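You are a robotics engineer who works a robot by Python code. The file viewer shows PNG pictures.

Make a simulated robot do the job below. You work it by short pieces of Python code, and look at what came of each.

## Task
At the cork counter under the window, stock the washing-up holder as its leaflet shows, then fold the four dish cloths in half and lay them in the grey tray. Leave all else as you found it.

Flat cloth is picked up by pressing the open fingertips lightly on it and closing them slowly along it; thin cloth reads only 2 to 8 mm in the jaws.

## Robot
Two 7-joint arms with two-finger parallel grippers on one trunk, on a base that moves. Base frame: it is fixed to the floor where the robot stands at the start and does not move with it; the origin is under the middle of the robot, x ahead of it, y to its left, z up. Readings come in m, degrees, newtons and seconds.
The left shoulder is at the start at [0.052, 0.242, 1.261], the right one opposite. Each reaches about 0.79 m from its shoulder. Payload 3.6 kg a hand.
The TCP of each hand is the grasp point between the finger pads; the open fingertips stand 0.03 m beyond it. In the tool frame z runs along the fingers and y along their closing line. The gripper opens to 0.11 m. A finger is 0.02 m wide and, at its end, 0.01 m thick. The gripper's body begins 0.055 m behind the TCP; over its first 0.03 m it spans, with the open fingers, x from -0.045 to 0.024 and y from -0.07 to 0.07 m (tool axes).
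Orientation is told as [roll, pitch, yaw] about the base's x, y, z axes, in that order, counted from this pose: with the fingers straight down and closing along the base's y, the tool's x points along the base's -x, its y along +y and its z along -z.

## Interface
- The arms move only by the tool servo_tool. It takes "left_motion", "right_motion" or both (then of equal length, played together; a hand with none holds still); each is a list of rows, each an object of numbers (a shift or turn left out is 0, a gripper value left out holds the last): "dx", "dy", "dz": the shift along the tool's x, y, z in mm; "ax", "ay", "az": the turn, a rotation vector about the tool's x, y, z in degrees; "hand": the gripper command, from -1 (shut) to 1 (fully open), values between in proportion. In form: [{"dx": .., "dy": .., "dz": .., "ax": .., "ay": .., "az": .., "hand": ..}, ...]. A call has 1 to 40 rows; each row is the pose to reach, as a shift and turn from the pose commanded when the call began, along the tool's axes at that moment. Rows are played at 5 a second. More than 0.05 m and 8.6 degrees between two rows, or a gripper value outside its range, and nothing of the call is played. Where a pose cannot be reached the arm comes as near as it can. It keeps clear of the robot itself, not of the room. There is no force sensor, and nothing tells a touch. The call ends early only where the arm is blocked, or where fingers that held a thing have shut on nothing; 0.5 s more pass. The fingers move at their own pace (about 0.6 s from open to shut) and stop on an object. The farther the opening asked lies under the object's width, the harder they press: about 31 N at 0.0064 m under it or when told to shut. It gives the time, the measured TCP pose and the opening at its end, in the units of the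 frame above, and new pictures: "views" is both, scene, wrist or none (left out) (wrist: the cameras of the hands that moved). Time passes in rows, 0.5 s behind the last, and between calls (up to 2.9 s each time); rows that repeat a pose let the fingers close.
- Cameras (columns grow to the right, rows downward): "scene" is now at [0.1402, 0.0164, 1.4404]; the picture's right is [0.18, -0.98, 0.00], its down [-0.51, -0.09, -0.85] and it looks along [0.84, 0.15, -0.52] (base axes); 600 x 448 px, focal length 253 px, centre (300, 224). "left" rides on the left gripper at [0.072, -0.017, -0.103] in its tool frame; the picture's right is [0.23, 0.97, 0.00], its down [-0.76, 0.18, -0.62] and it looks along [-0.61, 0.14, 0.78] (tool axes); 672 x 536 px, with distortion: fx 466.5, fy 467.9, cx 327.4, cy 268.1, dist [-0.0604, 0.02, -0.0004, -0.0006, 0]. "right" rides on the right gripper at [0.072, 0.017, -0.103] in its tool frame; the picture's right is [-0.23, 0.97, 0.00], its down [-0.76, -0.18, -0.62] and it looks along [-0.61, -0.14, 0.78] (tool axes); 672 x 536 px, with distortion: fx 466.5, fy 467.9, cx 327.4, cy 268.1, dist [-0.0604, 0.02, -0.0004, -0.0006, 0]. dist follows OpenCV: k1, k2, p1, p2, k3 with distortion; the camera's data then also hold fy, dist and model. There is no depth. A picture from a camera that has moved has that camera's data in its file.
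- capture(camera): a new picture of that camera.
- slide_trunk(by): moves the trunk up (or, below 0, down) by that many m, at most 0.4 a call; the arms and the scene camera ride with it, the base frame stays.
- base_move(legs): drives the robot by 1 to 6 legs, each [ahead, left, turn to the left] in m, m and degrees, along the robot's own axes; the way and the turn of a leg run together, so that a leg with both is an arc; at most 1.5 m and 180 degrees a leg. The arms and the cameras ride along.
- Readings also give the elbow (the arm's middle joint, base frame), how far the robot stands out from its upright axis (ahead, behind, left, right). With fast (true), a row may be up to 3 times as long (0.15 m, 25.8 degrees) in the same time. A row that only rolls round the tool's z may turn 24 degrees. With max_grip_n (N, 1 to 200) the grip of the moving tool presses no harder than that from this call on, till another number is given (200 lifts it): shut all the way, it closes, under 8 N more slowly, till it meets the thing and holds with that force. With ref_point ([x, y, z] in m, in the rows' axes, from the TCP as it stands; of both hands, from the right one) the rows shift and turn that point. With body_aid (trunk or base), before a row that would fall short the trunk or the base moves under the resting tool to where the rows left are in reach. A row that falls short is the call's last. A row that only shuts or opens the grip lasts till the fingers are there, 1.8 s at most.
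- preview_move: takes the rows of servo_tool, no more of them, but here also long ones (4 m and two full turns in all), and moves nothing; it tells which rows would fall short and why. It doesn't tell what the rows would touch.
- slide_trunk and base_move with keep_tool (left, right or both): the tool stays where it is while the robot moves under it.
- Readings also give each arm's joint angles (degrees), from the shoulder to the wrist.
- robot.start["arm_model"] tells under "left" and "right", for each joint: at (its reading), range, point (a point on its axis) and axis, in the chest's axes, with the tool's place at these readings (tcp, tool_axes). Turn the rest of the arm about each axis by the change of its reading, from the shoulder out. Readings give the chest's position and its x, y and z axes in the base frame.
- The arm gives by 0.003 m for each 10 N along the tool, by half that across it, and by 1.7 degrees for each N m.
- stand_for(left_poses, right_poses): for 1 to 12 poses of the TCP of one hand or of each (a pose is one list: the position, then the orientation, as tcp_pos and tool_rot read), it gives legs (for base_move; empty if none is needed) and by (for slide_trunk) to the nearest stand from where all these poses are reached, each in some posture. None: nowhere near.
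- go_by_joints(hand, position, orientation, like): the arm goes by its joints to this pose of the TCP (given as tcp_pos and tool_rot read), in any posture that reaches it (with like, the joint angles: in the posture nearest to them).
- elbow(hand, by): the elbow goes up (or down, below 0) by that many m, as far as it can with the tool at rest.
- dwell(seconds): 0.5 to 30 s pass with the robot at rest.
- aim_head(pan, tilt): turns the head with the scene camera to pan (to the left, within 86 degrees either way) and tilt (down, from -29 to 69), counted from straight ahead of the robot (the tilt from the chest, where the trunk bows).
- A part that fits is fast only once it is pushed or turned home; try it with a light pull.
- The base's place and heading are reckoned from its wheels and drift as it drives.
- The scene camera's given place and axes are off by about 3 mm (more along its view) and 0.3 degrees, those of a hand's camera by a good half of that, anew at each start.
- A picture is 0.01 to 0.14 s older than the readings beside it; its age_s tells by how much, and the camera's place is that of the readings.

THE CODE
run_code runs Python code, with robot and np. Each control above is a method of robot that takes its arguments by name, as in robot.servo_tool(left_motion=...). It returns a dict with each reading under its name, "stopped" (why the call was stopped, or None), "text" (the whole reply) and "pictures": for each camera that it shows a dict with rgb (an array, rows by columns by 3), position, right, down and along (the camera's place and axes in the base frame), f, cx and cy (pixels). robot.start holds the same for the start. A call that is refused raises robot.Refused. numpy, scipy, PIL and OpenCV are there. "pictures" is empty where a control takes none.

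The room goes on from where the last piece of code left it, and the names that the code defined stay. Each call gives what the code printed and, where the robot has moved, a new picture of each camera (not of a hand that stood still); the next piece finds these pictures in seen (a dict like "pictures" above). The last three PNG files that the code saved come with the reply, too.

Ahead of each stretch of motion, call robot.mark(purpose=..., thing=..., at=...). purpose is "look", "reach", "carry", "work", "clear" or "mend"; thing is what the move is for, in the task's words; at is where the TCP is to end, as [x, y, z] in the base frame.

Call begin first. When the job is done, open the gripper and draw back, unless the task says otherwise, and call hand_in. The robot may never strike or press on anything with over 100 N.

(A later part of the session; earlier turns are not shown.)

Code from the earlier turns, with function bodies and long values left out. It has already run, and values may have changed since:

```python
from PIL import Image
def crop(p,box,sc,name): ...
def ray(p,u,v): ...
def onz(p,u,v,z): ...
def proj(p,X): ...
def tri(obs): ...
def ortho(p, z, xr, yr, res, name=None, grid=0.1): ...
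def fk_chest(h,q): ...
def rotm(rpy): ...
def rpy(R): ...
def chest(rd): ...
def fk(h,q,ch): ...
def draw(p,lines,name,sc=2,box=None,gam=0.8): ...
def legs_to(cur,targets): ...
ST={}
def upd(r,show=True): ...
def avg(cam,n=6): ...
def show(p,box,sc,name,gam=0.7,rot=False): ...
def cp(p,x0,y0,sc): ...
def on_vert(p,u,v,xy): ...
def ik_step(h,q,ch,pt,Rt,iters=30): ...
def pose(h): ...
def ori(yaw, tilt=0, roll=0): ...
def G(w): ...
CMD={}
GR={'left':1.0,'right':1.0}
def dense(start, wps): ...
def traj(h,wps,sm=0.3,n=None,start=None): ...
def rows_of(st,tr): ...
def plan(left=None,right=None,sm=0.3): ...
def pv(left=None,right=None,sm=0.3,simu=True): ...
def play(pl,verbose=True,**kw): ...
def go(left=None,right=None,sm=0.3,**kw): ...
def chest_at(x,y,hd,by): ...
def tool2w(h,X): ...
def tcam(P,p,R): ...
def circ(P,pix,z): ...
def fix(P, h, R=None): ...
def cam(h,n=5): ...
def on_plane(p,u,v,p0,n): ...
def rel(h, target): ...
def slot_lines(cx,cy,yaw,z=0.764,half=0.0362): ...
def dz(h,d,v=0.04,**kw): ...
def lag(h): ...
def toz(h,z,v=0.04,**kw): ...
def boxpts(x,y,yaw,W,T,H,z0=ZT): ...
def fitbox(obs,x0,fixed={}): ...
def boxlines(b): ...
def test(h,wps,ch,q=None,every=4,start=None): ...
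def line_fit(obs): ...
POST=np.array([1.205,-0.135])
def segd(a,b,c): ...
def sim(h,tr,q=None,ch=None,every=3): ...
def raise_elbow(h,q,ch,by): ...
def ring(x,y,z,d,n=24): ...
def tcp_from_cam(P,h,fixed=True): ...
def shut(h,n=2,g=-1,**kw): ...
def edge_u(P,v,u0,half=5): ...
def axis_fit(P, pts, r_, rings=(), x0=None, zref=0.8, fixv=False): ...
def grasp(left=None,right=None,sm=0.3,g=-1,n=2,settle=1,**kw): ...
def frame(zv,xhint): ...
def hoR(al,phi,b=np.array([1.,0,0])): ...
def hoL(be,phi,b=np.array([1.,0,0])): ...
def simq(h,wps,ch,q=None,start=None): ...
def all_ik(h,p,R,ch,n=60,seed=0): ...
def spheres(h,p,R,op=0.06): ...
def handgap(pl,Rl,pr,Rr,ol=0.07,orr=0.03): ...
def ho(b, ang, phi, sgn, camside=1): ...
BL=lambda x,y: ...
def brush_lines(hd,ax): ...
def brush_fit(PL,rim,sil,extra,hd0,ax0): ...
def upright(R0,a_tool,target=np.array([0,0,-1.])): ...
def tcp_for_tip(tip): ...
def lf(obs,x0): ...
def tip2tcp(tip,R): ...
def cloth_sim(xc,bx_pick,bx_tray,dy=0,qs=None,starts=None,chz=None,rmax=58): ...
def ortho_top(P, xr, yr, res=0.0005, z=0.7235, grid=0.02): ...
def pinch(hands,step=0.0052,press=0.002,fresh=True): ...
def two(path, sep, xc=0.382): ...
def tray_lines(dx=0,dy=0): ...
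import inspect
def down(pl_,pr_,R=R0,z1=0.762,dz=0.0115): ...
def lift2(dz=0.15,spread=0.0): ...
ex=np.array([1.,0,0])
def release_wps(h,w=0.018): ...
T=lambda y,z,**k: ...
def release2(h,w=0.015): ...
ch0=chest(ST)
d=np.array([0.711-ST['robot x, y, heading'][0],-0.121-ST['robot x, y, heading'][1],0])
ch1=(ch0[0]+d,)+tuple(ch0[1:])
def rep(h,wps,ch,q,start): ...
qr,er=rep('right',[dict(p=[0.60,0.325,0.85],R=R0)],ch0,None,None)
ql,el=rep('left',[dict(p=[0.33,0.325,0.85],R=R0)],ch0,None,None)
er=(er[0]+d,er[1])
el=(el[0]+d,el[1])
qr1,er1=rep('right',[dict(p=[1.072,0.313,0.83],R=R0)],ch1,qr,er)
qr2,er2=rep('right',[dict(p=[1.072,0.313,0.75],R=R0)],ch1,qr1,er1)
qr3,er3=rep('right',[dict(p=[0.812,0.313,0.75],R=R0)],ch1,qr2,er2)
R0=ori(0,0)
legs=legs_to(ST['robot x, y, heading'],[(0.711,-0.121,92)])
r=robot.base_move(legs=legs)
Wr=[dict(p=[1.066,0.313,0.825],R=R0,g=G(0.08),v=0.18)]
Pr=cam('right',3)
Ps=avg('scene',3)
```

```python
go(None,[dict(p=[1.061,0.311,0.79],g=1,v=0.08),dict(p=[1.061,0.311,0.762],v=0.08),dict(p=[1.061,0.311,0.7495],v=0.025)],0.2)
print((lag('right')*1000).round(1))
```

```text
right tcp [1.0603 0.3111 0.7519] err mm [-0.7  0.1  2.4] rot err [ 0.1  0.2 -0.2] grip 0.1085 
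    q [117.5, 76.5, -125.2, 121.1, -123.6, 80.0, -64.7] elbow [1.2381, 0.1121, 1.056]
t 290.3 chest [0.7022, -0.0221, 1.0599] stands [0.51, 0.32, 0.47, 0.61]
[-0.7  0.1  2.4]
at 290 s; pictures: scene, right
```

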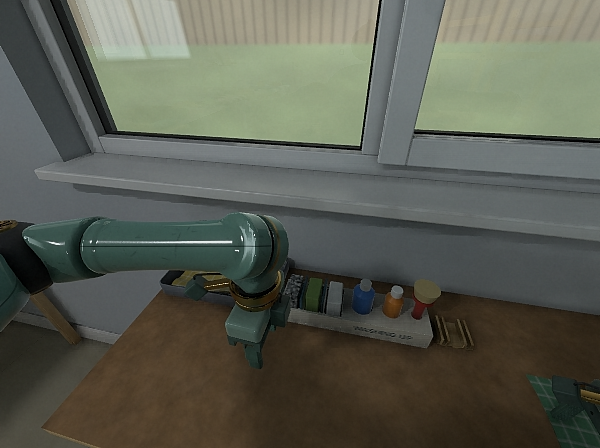

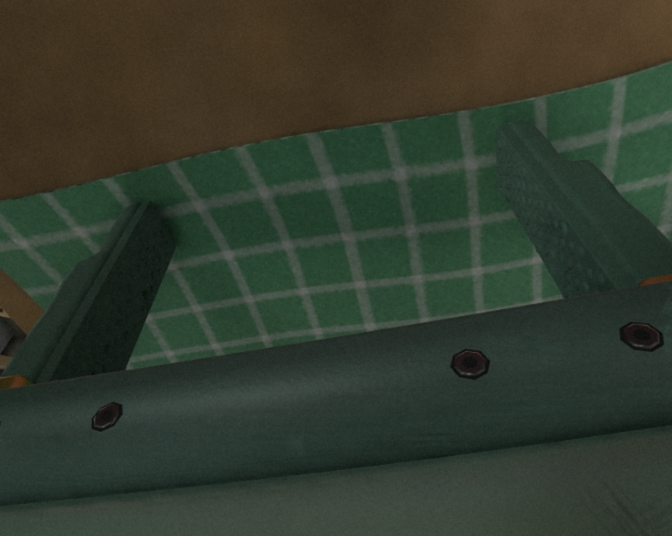

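```python
robot.mark(purpose='work',thing='green dish cloth (slide it within reach of both hands)',at=[0.80,0.304,0.752])
go(None,[dict(p=[1.0,0.308,0.7495],v=0.06)],0.3)
print((lag('right')*1000).round(1))
```

```text
right tcp [1.0001 0.3084 0.7521] err mm [0.1 0.4 2.6] rot err [ 0.1 -0.2 -0.3] grip 0.1085 
    q [114.0, 67.6, -122.3, 125.3, -126.0, 80.4, -51.2] elbow [1.2179, 0.1571, 1.0569]
t 292.1 chest [0.7026, -0.0221, 1.0598] stands [0.51, 0.32, 0.47, 0.59]
[0.1 0.4 2.6]
at 292 s; pictures: scene, right
```

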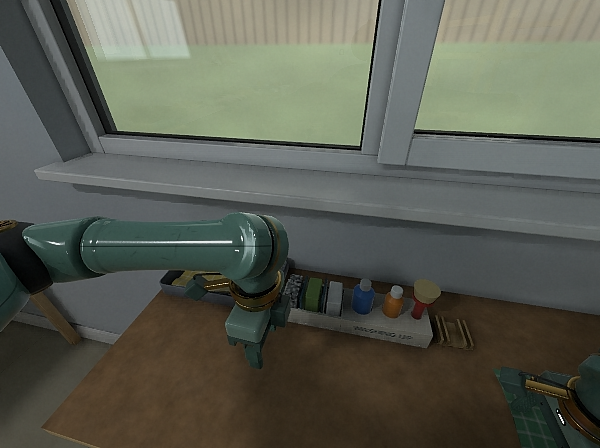

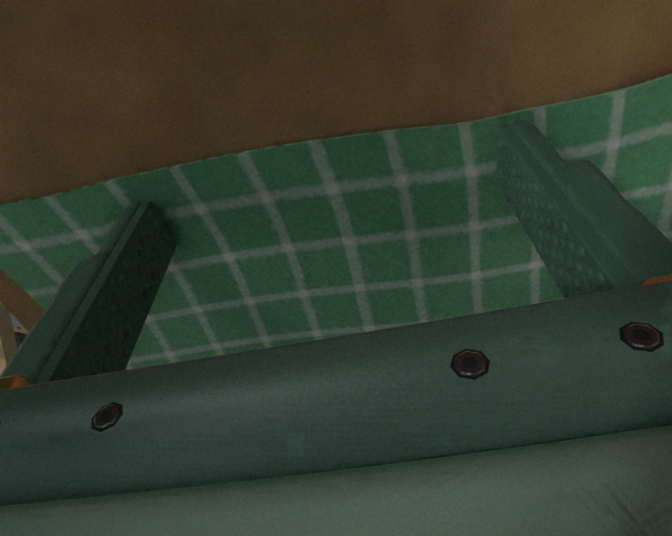

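```python
r=go(None,[dict(p=[0.93,0.305,0.7495],v=0.08),dict(p=[0.797,0.304,0.7495],v=0.08)],0.3)
print((lag('right')*1000).round(1))
Pr=cam('right',2);Ps=avg('scene',3)
Image.fromarray(ortho_top(Ps,(0.7,1.12),(0.14,0.48),res=0.0005)).save('a.png')
```

```text
right tcp [0.7976 0.3036 0.752 ] err mm [ 0.6 -0.4  2.5] rot err [ 0.2 -0.3 -0.4] grip 0.1085 
    q [105.6, 30.5, -111.4, 120.1, -127.0, 85.4, -20.7] elbow [1.0688, 0.2918, 1.0391]
t 295.4 chest [0.7027, -0.022, 1.0595] stands [0.51, 0.32, 0.47, 0.44]
[ 0.6 -0.4  2.5]
at 295 s; pictures: scene, right, a.png
```

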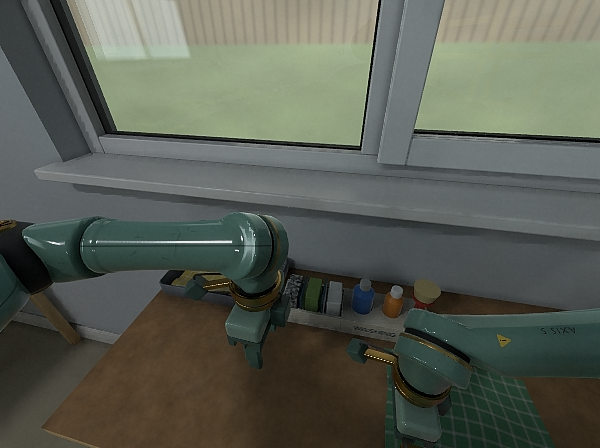

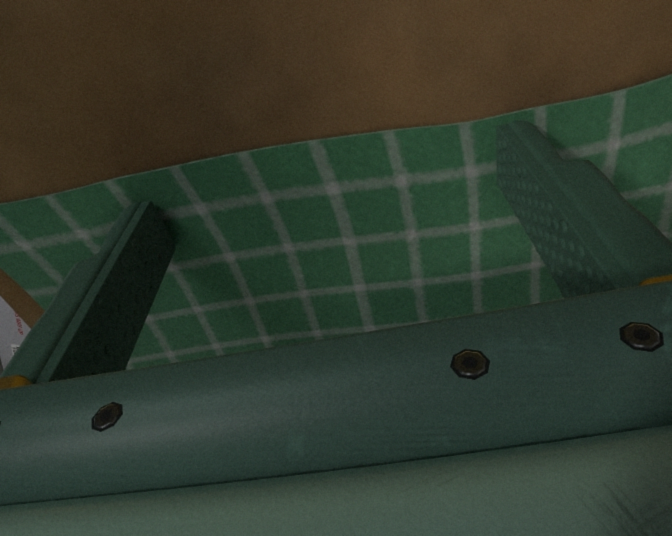

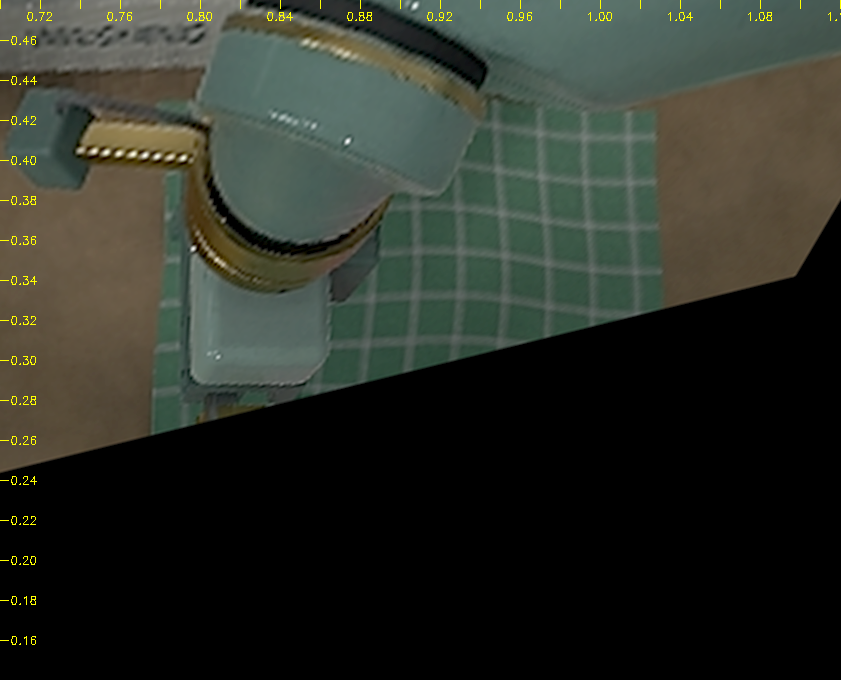

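```python
robot.mark(purpose='reach',thing='green dish cloth',at=[1.012,0.298,0.753])
Rg=ori(-1.5,0)
Wr=[dict(p=[0.797,0.304,0.775],v=0.07),dict(p=[0.83,0.303,0.81],v=0.14),dict(p=[1.012,0.298,0.825],R=Rg,g=G(0.056),v=0.17)]
tr_=dense((*CMD['right'],GR['right']),Wr)[0];print(tr_)
Wl=[dict(t=0.45),dict(p=[0.796,0.304,0.825],R=Rg,t=tr_[-1]-0.45)]
pl=plan(Wl,Wr,0.3);print([round(float(b[0][0]-a[0][0]),3) for a,b in zip(pl['left'][1],pl['right'][1])])
play(pl)
Pl=cam('left',3);Pr=cam('right',3)
a=ortho_top(Pl,(0.73,0.91),(0.13,0.46),res=0.0004);b=ortho_top(Pr,(0.93,1.11),(0.13,0.46),res=0.0004)
Image.fromarray(np.hstack([a,b])).save('a.png')
```

```text
[0.     0.3643 0.708  1.7826]
[0.234, 0.234, 0.236, 0.23, 0.222, 0.22, 0.219, 0.218, 0.217, 0.216, 0.216]
left tcp [0.7971 0.3045 0.8242] err mm [ 1.1  0.5 -0.8] rot err [-0.  -0.1  0.1] grip 0.0561 
    q [98.3, -5.1, -89.4, 91.0, 118.0, -111.3, 38.9] elbow [0.507, 0.2949, 1.012]
right tcp [1.0113 0.2981 0.8247] err mm [-0.7  0.1 -0.3] rot err [ 0.2  0.1 -0.1] grip 0.0558 
    q [124.8, 74.4, -119.0, 131.0, -121.9, 93.3, -58.6] elbow [1.2342, 0.121, 1.0762]
t 298.9 chest [0.7028, -0.0219, 1.0602] stands [0.5, 0.32, 0.3, 0.6]
at 299 s; pictures: scene, right, left, a.png
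```

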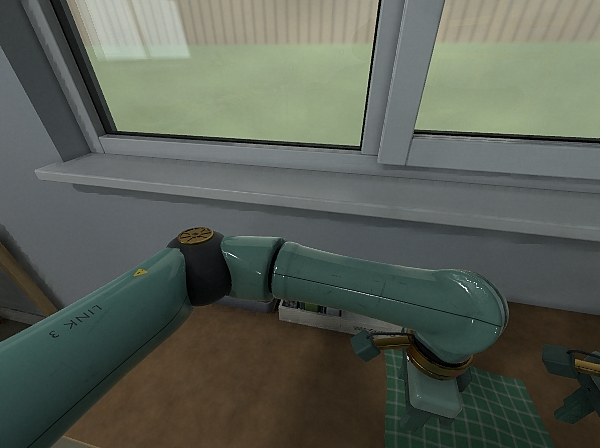

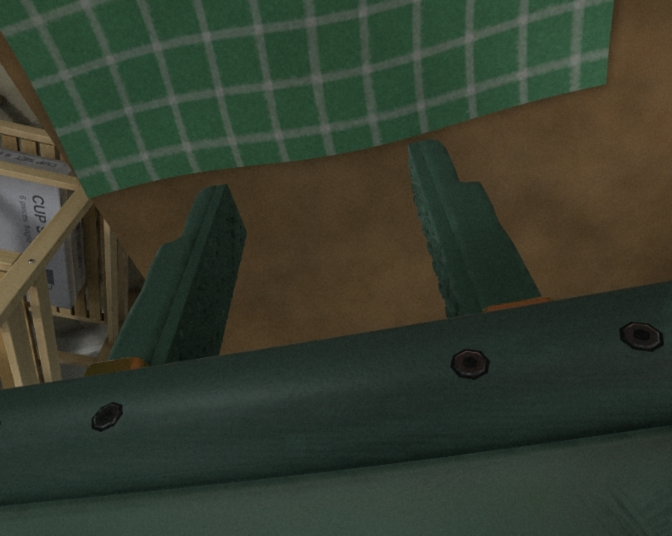

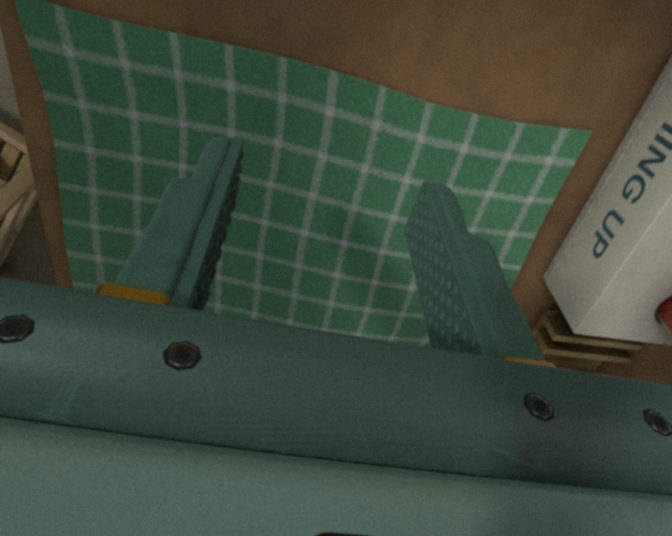

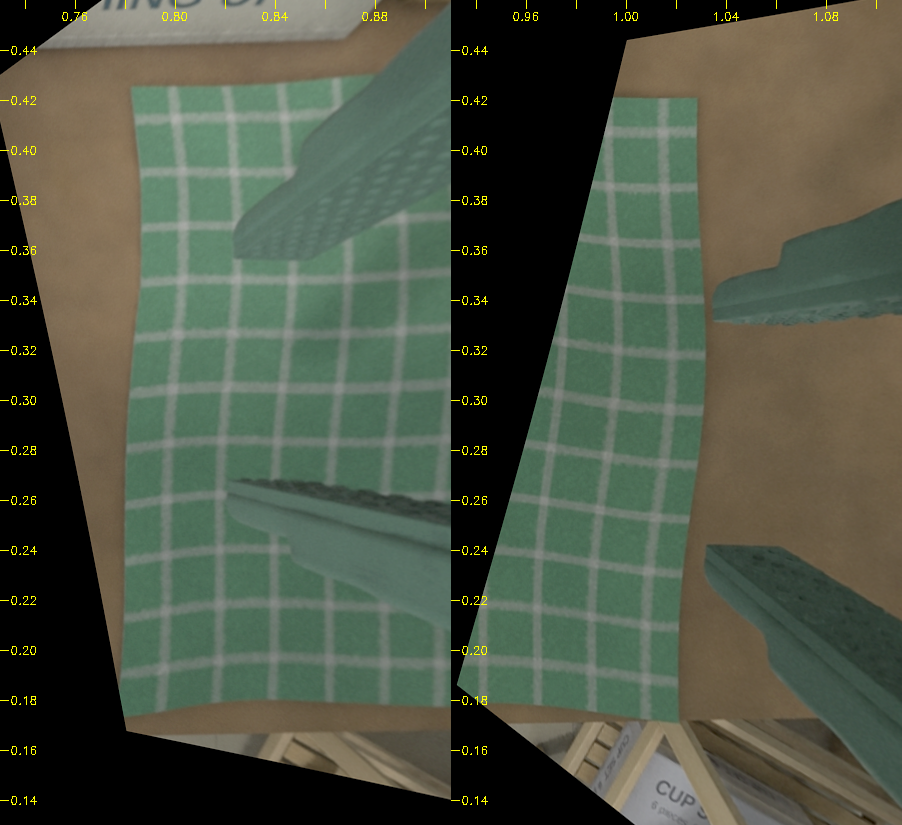

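```python
r=down((0.800,0.302),(1.012,0.2955),Rg)
lg={h:lag(h)[2] for h in('left','right')};print(lg)
if not r['stopped'] and all(0.0012<v<0.005 for v in lg.values()):
    robot.mark(purpose='work',thing='green dish cloth (pinch the midline and lift to fold it in half)',at=[1.012,0.2955,0.903])
    r=pinch(['left','right'])
    Pl=cam('left',1);Pr=cam('right',1)
    Image.fromarray(np.hstack([Pl['rgb'],Pr['rgb']])).save('b.png')
    if not r['stopped'] and all(0.0012<ST[h+'_grip_width']<0.008 for h in('left','right')):
        lift2(0.152,0.002)
        Ps=avg('scene',3);show(Ps,(340,240,600,448),4,'a.png')
```

```text
left tcp [0.8006 0.3034 0.7536] err mm [0.6 1.4 3.1] rot err [-0.  -0.1  0.1] grip 0.0558 
    q [88.5, -6.0, -92.4, 86.6, 106.5, -107.3, 34.1] elbow [0.5122, 0.2822, 0.9599]
right tcp [1.0116 0.2959 0.752 ] err mm [-0.4  0.4  1.5] rot err [ 0.1 -0.1 -0.1] grip 0.0558 
    q [112.9, 71.3, -121.7, 127.2, -127.7, 81.2, -51.7] elbow [1.227, 0.1379, 1.054]
t 300.6 chest [0.7023, -0.0232, 1.0609] stands [0.49, 0.32, 0.3, 0.6]
{'left': np.float64(0.0030999999999999917), 'right': np.float64(0.0014999999999999458)}
left grip 0.0442 [0.8014 0.3026 0.754 ] [1.4 0.6 3.5]
right grip 0.0439 [1.0114 0.2957 0.7522] [-0.6  0.2  1.7]
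302.1 stopped in row 2 (right hand): the held thing left the tool; the commanded pose is now the measured one
left grip 0.0228 [0.8017 0.3029 0.754 ] [0.3 0.3 2. ]
right grip 0.0224 [1.0111 0.2961 0.7522] [-0.3  0.4  2. ]
303.9 stopped in row 4 (right hand): the held thing left the tool; the commanded pose is now the measured one
left grip 0.0037 [0.8017 0.3033 0.7538] [0.  0.4 1.8]
right grip 0.0024 [1.0108 0.2963 0.7523] [-0.3  0.2  2.1]
309.3 None
left tcp [0.8012 0.3036 0.9033] err mm [ 0.5  0.7 -0.7] rot err [-0.  -0.1 -0.1] grip 0.0024 
    q [108.7, -6.1, -85.1, 90.2, 131.1, -116.1, 41.7] elbow [0.512, 0.2971, 1.069]
right tcp [1.0121 0.2964 0.9019] err mm [ 0.   0.3 -0.3] rot err [-0.1  0.1 -0. ] grip 0.0024 
    q [132.3, 75.5, -110.3, 131.4, -117.4, 109.1, -67.0] elbow [1.2351, 0.113, 1.091]
t 312.1 chest [0.7027, -0.0219, 1.0601] stands [0.5, 0.32, 0.3, 0.6]
at 313 s; pictures: scene, right, left, b.png, a.png
```

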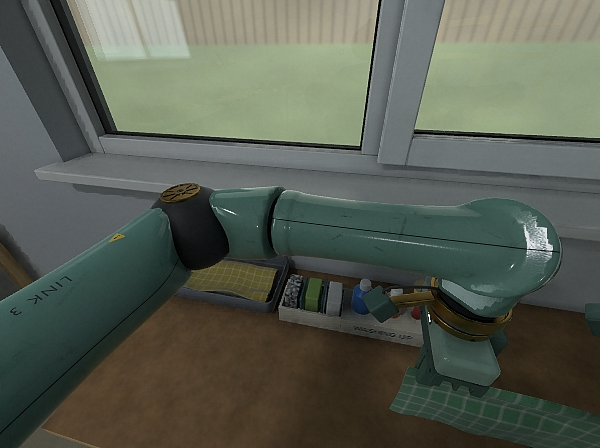

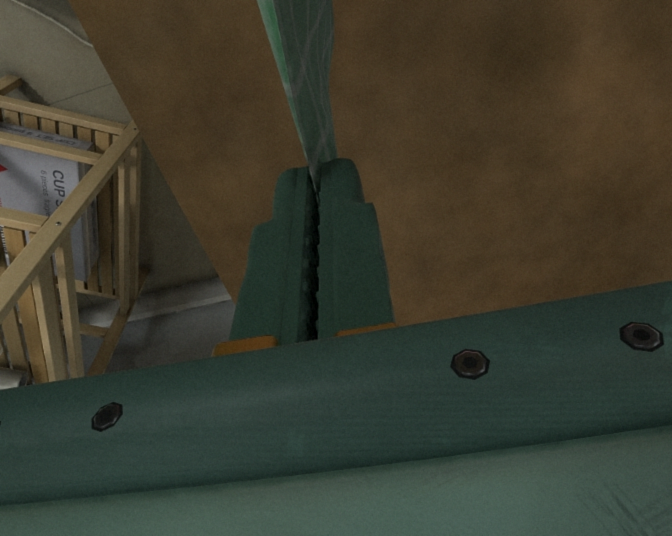

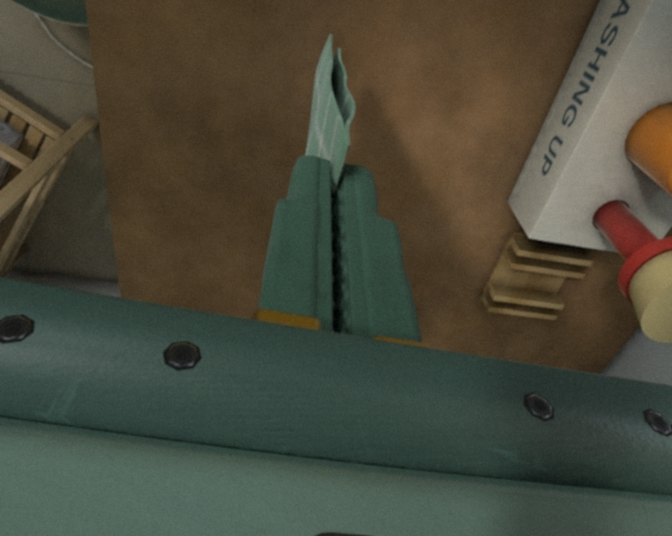

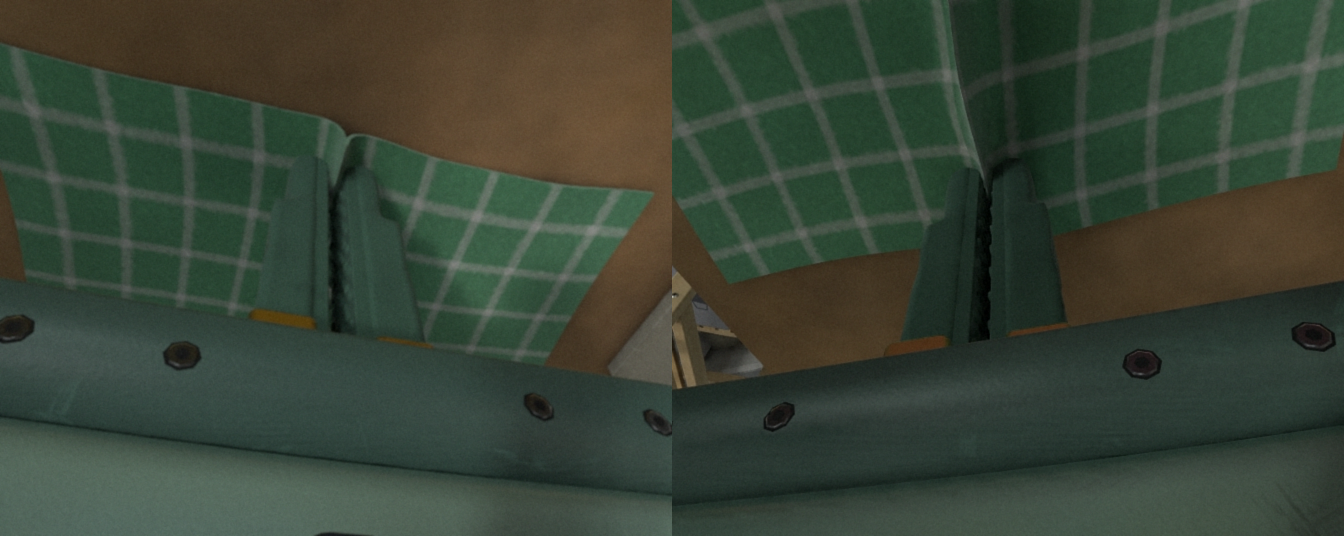

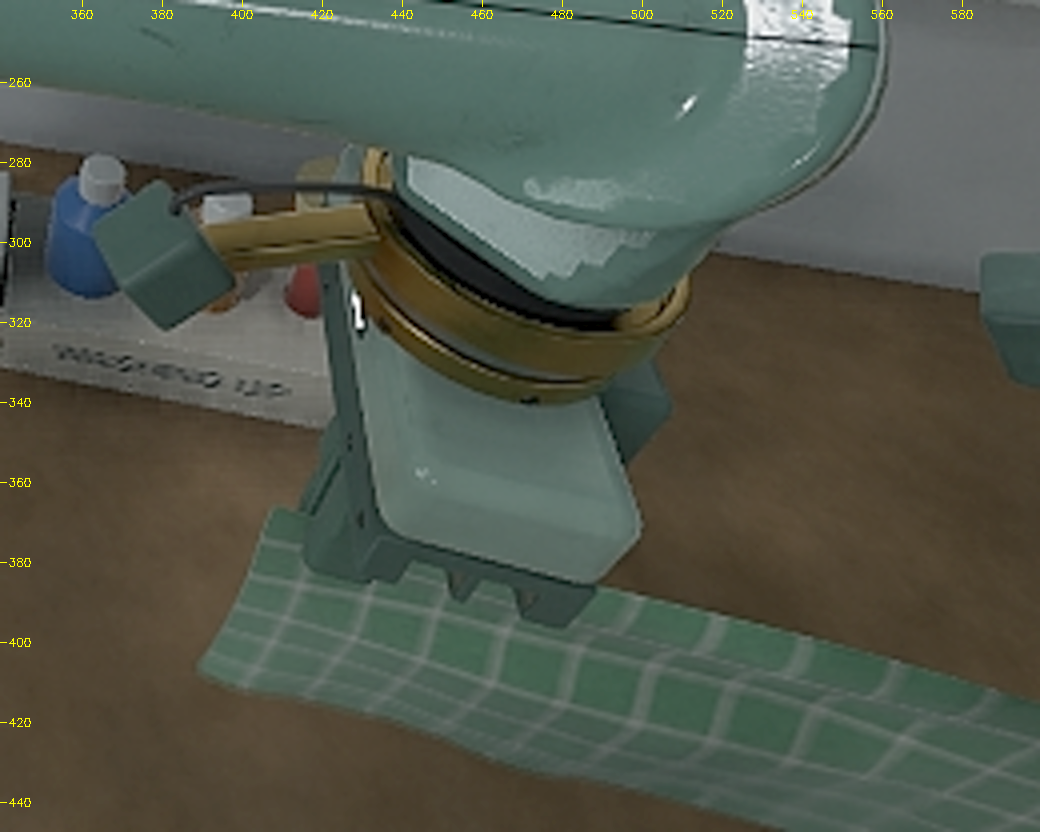

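```python
robot.mark(purpose='carry',thing='green dish cloth',at=[0.488,0.468,0.783])
legs=legs_to(ST['robot x, y, heading'],[(0.4797,-0.1285,92)]);print(ST['robot x, y, heading'],legs)
r=robot.base_move(legs=legs);upd(r,False);CMD.clear()
print(r['stopped'],r['robot x, y, heading'],r['chest position'],pose('left')[0],pose('right')[0],r['left_grip_width'],r['right_grip_width'])
Ps=avg('scene',3);Pl=cam('left',3)
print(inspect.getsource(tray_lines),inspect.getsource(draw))
show(Ps,(220,220,420,360),5,'b.png')
Image.fromarray(ortho_top(Pl,(0.46,0.70),(0.36,0.60),res=0.0004)).save('a.png')
```

```text
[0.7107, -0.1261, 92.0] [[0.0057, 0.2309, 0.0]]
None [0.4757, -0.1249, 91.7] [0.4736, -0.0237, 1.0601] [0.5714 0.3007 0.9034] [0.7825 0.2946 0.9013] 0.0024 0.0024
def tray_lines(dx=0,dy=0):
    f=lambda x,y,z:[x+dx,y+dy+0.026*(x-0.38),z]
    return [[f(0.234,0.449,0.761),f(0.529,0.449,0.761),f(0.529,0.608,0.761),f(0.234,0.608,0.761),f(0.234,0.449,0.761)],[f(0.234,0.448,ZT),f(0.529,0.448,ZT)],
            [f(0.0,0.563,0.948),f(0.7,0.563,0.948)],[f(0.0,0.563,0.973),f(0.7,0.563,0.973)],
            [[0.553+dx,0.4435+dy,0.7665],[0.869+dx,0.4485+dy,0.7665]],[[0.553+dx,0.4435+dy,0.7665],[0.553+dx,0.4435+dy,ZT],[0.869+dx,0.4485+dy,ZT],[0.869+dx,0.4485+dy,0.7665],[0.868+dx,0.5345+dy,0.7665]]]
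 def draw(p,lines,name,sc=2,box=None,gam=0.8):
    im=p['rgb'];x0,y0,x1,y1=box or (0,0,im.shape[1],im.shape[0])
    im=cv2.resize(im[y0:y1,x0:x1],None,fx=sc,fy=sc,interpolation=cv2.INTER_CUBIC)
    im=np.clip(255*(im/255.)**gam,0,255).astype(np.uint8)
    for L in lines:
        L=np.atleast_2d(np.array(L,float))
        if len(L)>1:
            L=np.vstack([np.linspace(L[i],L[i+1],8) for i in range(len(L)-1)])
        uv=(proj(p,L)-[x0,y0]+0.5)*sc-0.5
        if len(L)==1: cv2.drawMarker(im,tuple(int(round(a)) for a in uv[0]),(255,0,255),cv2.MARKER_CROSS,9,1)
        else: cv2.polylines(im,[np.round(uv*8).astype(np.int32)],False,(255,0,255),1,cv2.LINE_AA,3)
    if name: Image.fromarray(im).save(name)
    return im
at 315 s; pictures: scene, right, left, b.png, a.png
```

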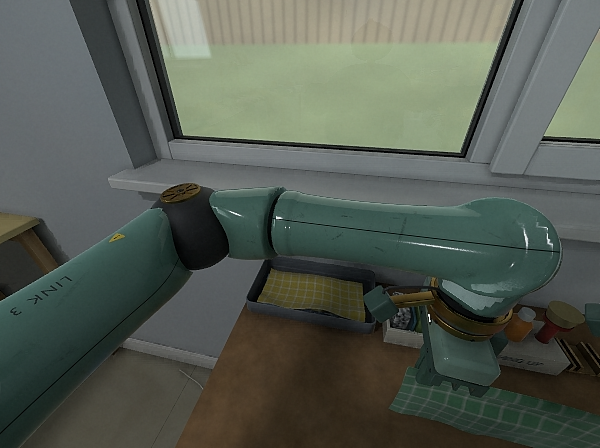

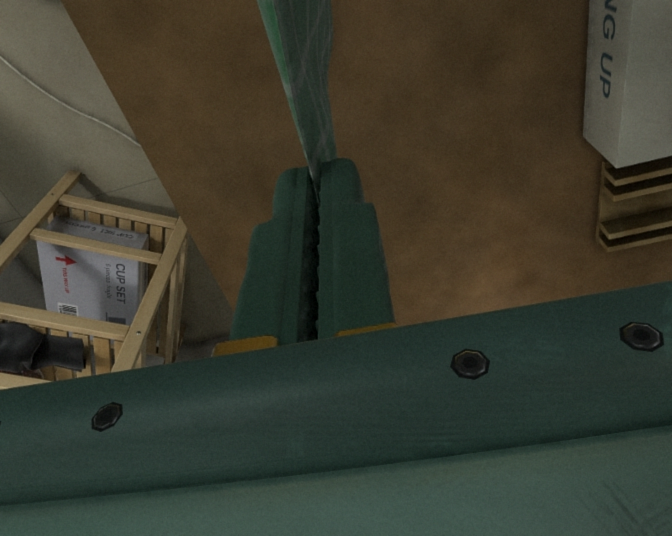

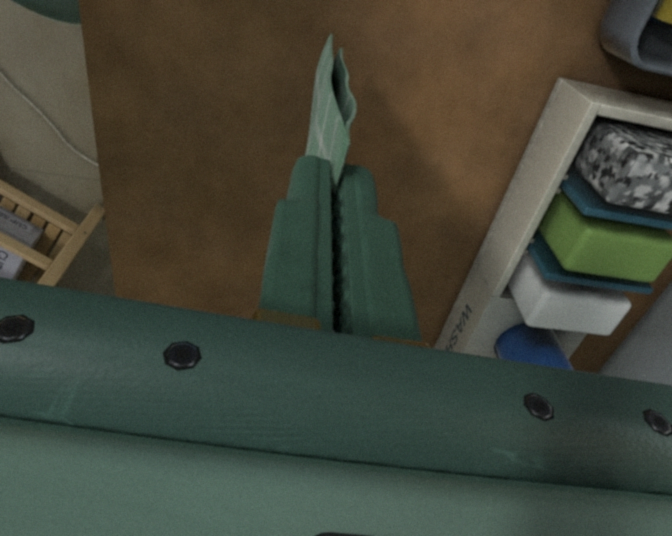

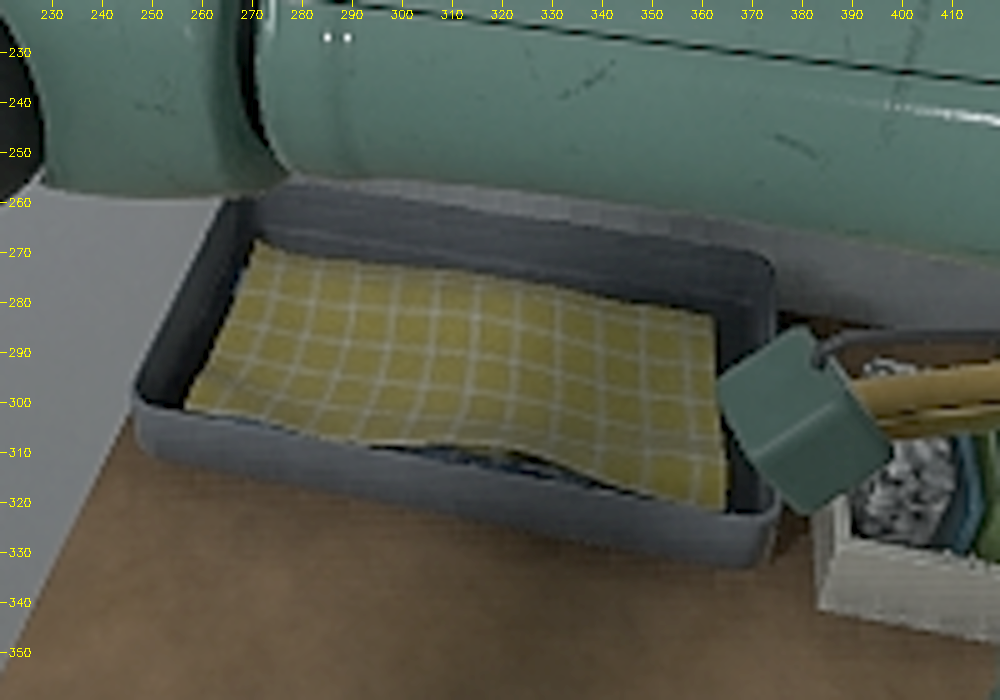

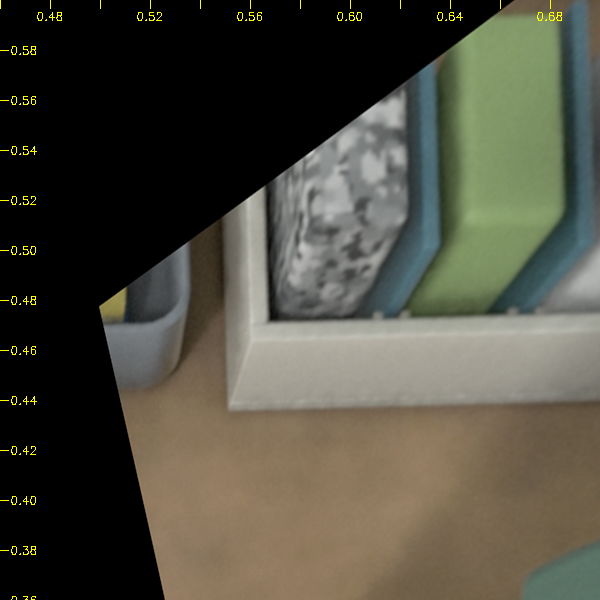

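```python
sep=0.2123
print(np.linalg.norm(pose('left')[0]-pose('right')[0]))
carry=[(0.32,0.881,4,dict(x=0.51,v=0.16)),(0.36,0.885,14,dict(x=0.41,v=0.15)),(0.426,0.890,32,dict(v=0.12)),(0.516,0.883,54,dict(v=0.1)),(0.582,0.863,59,dict(v=0.07))]
W=two(carry,sep,0.381)
pl=plan(W['left'],W['right'],0.4)
txt=robot.preview_move(**{h+'_motion':rows_of(st,tr) for h,(st,tr) in pl.items()})['text'];print(txt)
if 'every row is in reach' in txt:
    play(pl)
    Ps=avg('scene',3);Pl=cam('left',3);Pr=cam('right',3)
    a=show(Pl,(40,0,400,200),3,None);b=show(Pr,(40,60,400,260),3,None);Image.fromarray(np.vstack([a,b])).save('a.png');show(Ps,(220,200,420,350),5,'b.png')
```

```text
0.21119855586627476
every row is in reach
left tcp [0.275  0.5533 0.8784] err mm [-0.6 -0.2 -0.1] rot err [0.1 0.  0.2] grip 0.0024 
    q [83.5, 39.6, -74.4, 104.5, 42.2, -81.2, 3.4] elbow [0.0449, 0.221, 0.9609]
right tcp [0.4872 0.559  0.879 ] err mm [-0.6 -0.1  0.5] rot err [ 0.  -0.1 -0.1] grip 0.0024 
    q [121.1, 9.2, -123.5, 92.3, -163.5, 74.3, 0.4] elbow [0.7291, 0.3089, 1.118]
t 320.2 chest [0.4724, -0.0238, 1.0601] stands [0.72, 0.32, 0.49, 0.33]
at 323 s; pictures: scene, right, left, a.png, b.png
```

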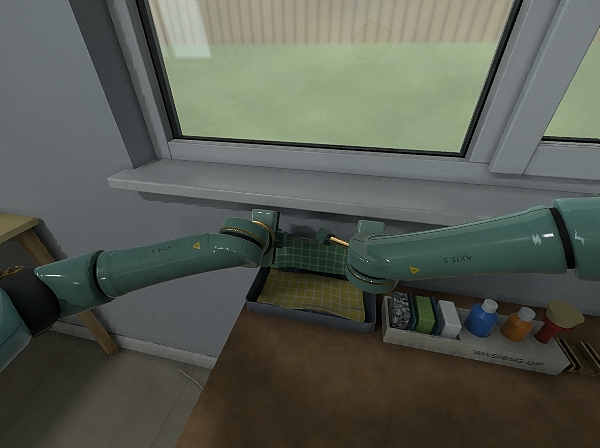

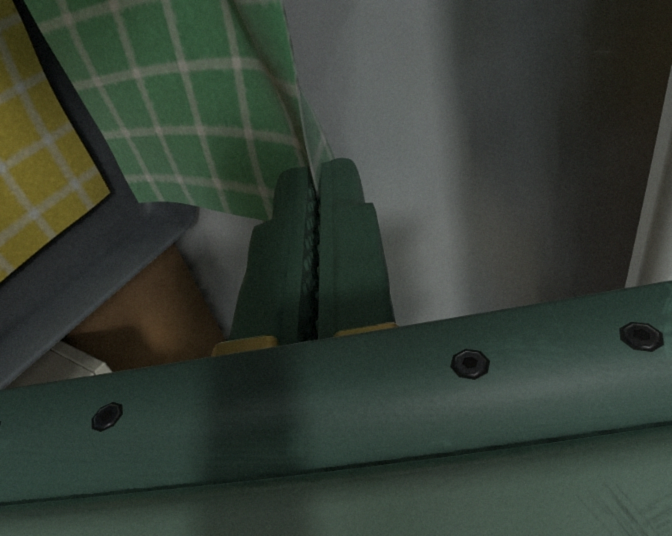

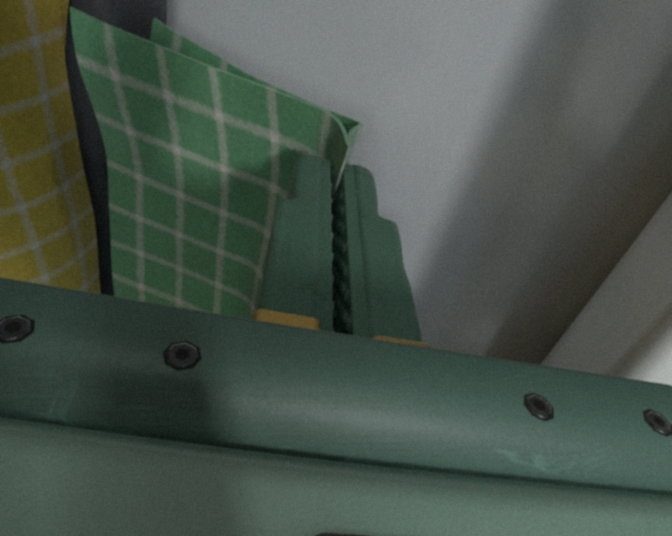

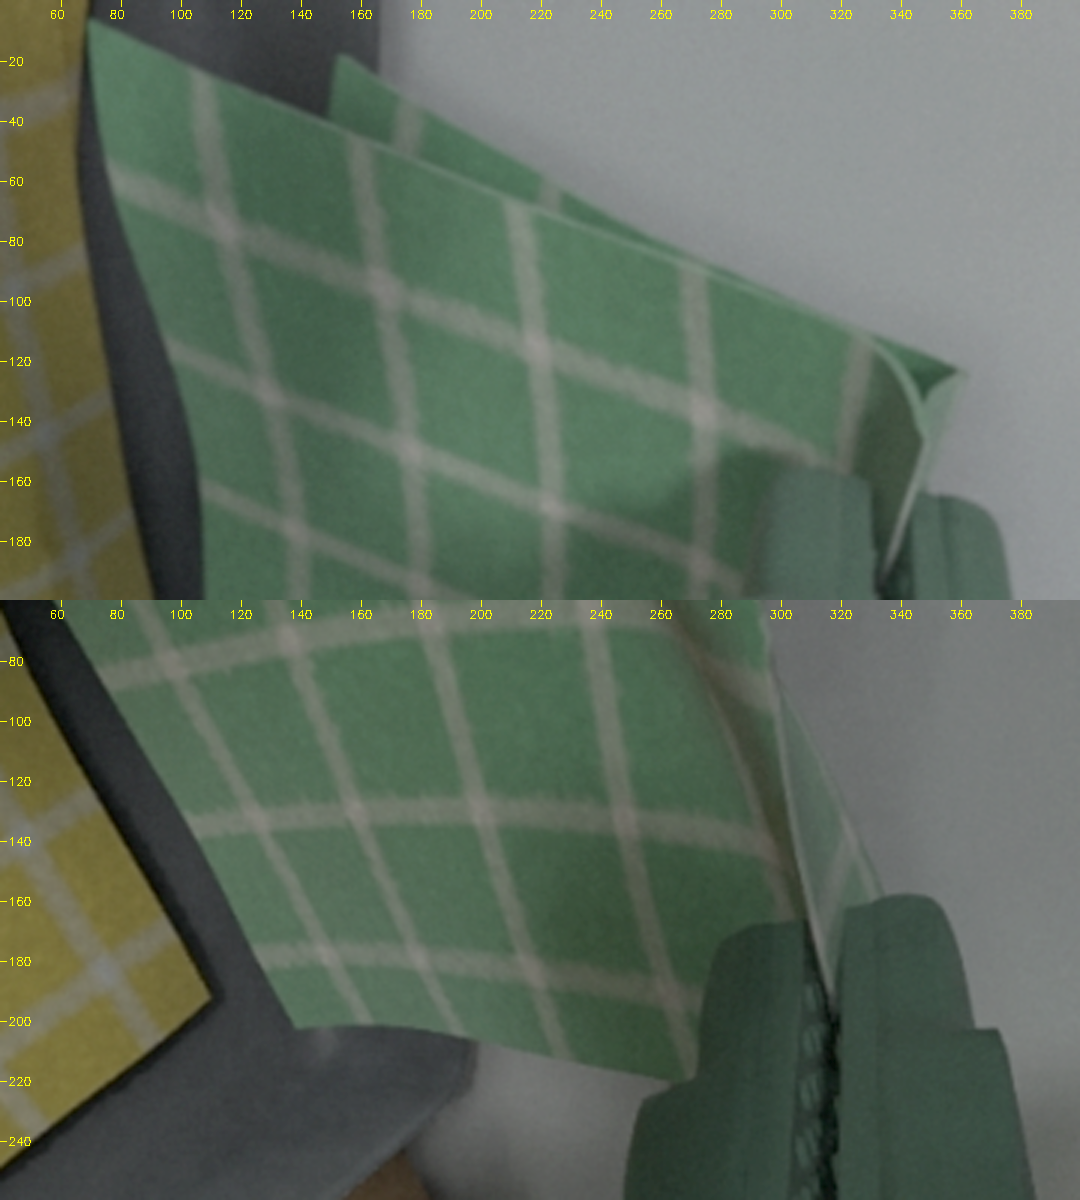

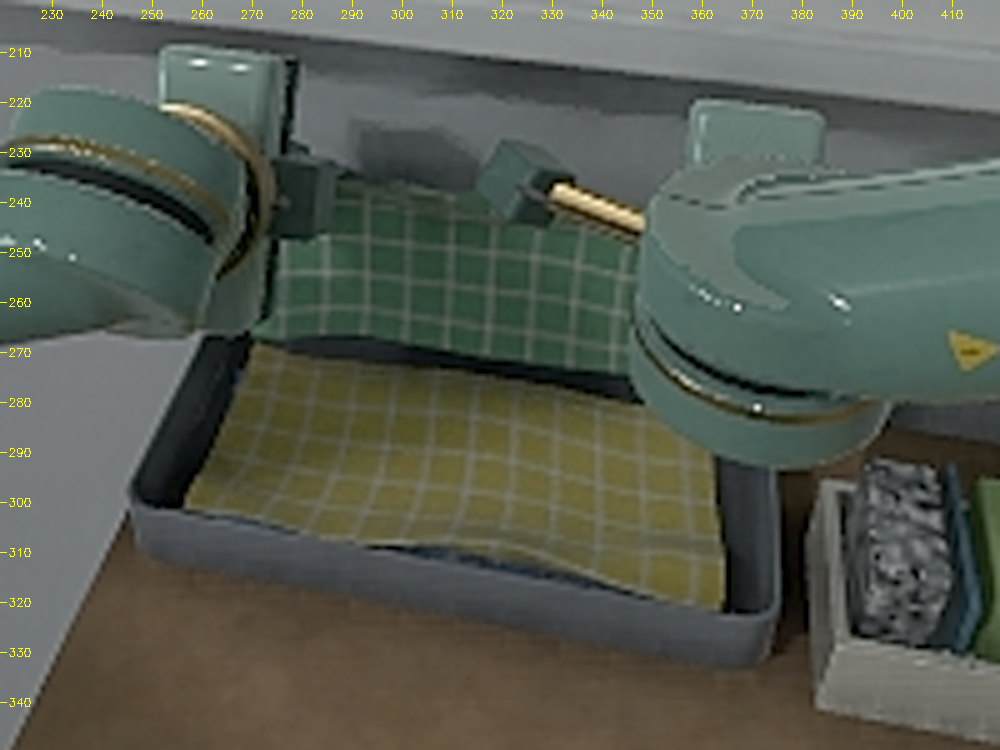

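```python
print(tri([(Pl,69,6),(Ps,269.8,267.3)]))
for x in(0.250,0.252,0.254): print(x,on_plane(Pl,69,6,[x,0,0],ex),on_plane(Pl,153,18,[x,0,0],ex),on_plane(Pl,105,23,[x,0,0],ex),on_plane(Pl,160,45,[x,0,0],ex),on_plane(Pl,328,110,[x,0,0],ex))
print([on_plane(Pr,138,202,[x,0,0],ex) for x in(0.502,0.505)])
print('yellow edge',[onz(Pl,u,v,0.735) for u,v in[(68,2),(66,60),(78,120),(93,200)]],onz(Pr,110,193,0.733))
print('rim',onz(Pl,167,10,0.758))
```

```text
(array([0.2516, 0.5667, 0.7536]), [0.0013, 0.0013])
0.25 [0.25   0.5626 0.7616] [0.25   0.5852 0.7765] [0.25   0.5618 0.7802] [0.25   0.5638 0.8027] [0.25   0.5713 0.8602]
0.252 [0.252  0.5678 0.7541] [0.252  0.5915 0.7698] [0.252  0.567  0.7737] [0.252  0.569  0.7972] [0.252  0.5769 0.8574]
0.254 [0.254  0.573  0.7467] [0.254  0.5977 0.7631] [0.254  0.5722 0.7672] [0.254  0.5743 0.7918] [0.254  0.5825 0.8547]
[array([0.502 , 0.5852, 0.7537]), array([0.505 , 0.5889, 0.7469])]
yellow edge [array([0.2557, 0.5809, 0.735 ]), array([0.2776, 0.5784, 0.735 ]), array([0.3042, 0.5822, 0.735 ]), array([0.3481, 0.5878, 0.735 ])] [0.499  0.5852 0.733 ]
rim [0.2525 0.6099 0.758 ]
at 323 s; pictures: none, as the robot has not moved
```

```python
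drape=[(0.582,0.846,58,dict(v=0.045)),(0.566,0.838,56,dict(v=0.05)),(0.538,0.804,51,dict(v=0.06)),(0.506,0.777,48,dict(v=0.06)),(0.484,0.765,47,dict(v=0.05))]
W=two(drape,sep,0.381)
go(W['left'],W['right'],0.2)
Ps=avg('scene',3);Pl=cam('left',3);Pr=cam('right',3)
a=ortho_top(Pl,(0.21,0.40),(0.43,0.63),res=0.0003,z=0.737);b=ortho_top(Pr,(0.37,0.56),(0.43,0.63),res=0.0003,z=0.737)
Image.fromarray(np.hstack([a,b])).save('a.png');show(Ps,(220,220,420,360),5,'b.png');show(Pl,(230,20,530,240),3.5,'c.png')
```

```text
left tcp [0.2747 0.4595 0.7853] err mm [-0.8  0.2 -0.2] rot err [ 0.  -0.2  0. ] grip 0.0024 
    q [73.0, 45.1, -76.9, 117.0, 45.4, -89.0, 11.2] elbow [0.0229, 0.1841, 0.926]
right tcp [0.4875 0.4647 0.7854] err mm [-0.2 -0.1 -0.1] rot err [ 0.3 -0.2  0.1] grip 0.0024 
    q [116.0, 7.9, -127.3, 104.3, -164.2, 80.5, 7.6] elbow [0.723, 0.3152, 1.0881]
t 326.0 chest [0.4727, -0.0234, 1.0589] stands [0.62, 0.32, 0.51, 0.33]
at 326 s; pictures: scene, right, left, a.png, b.png, c.png
```

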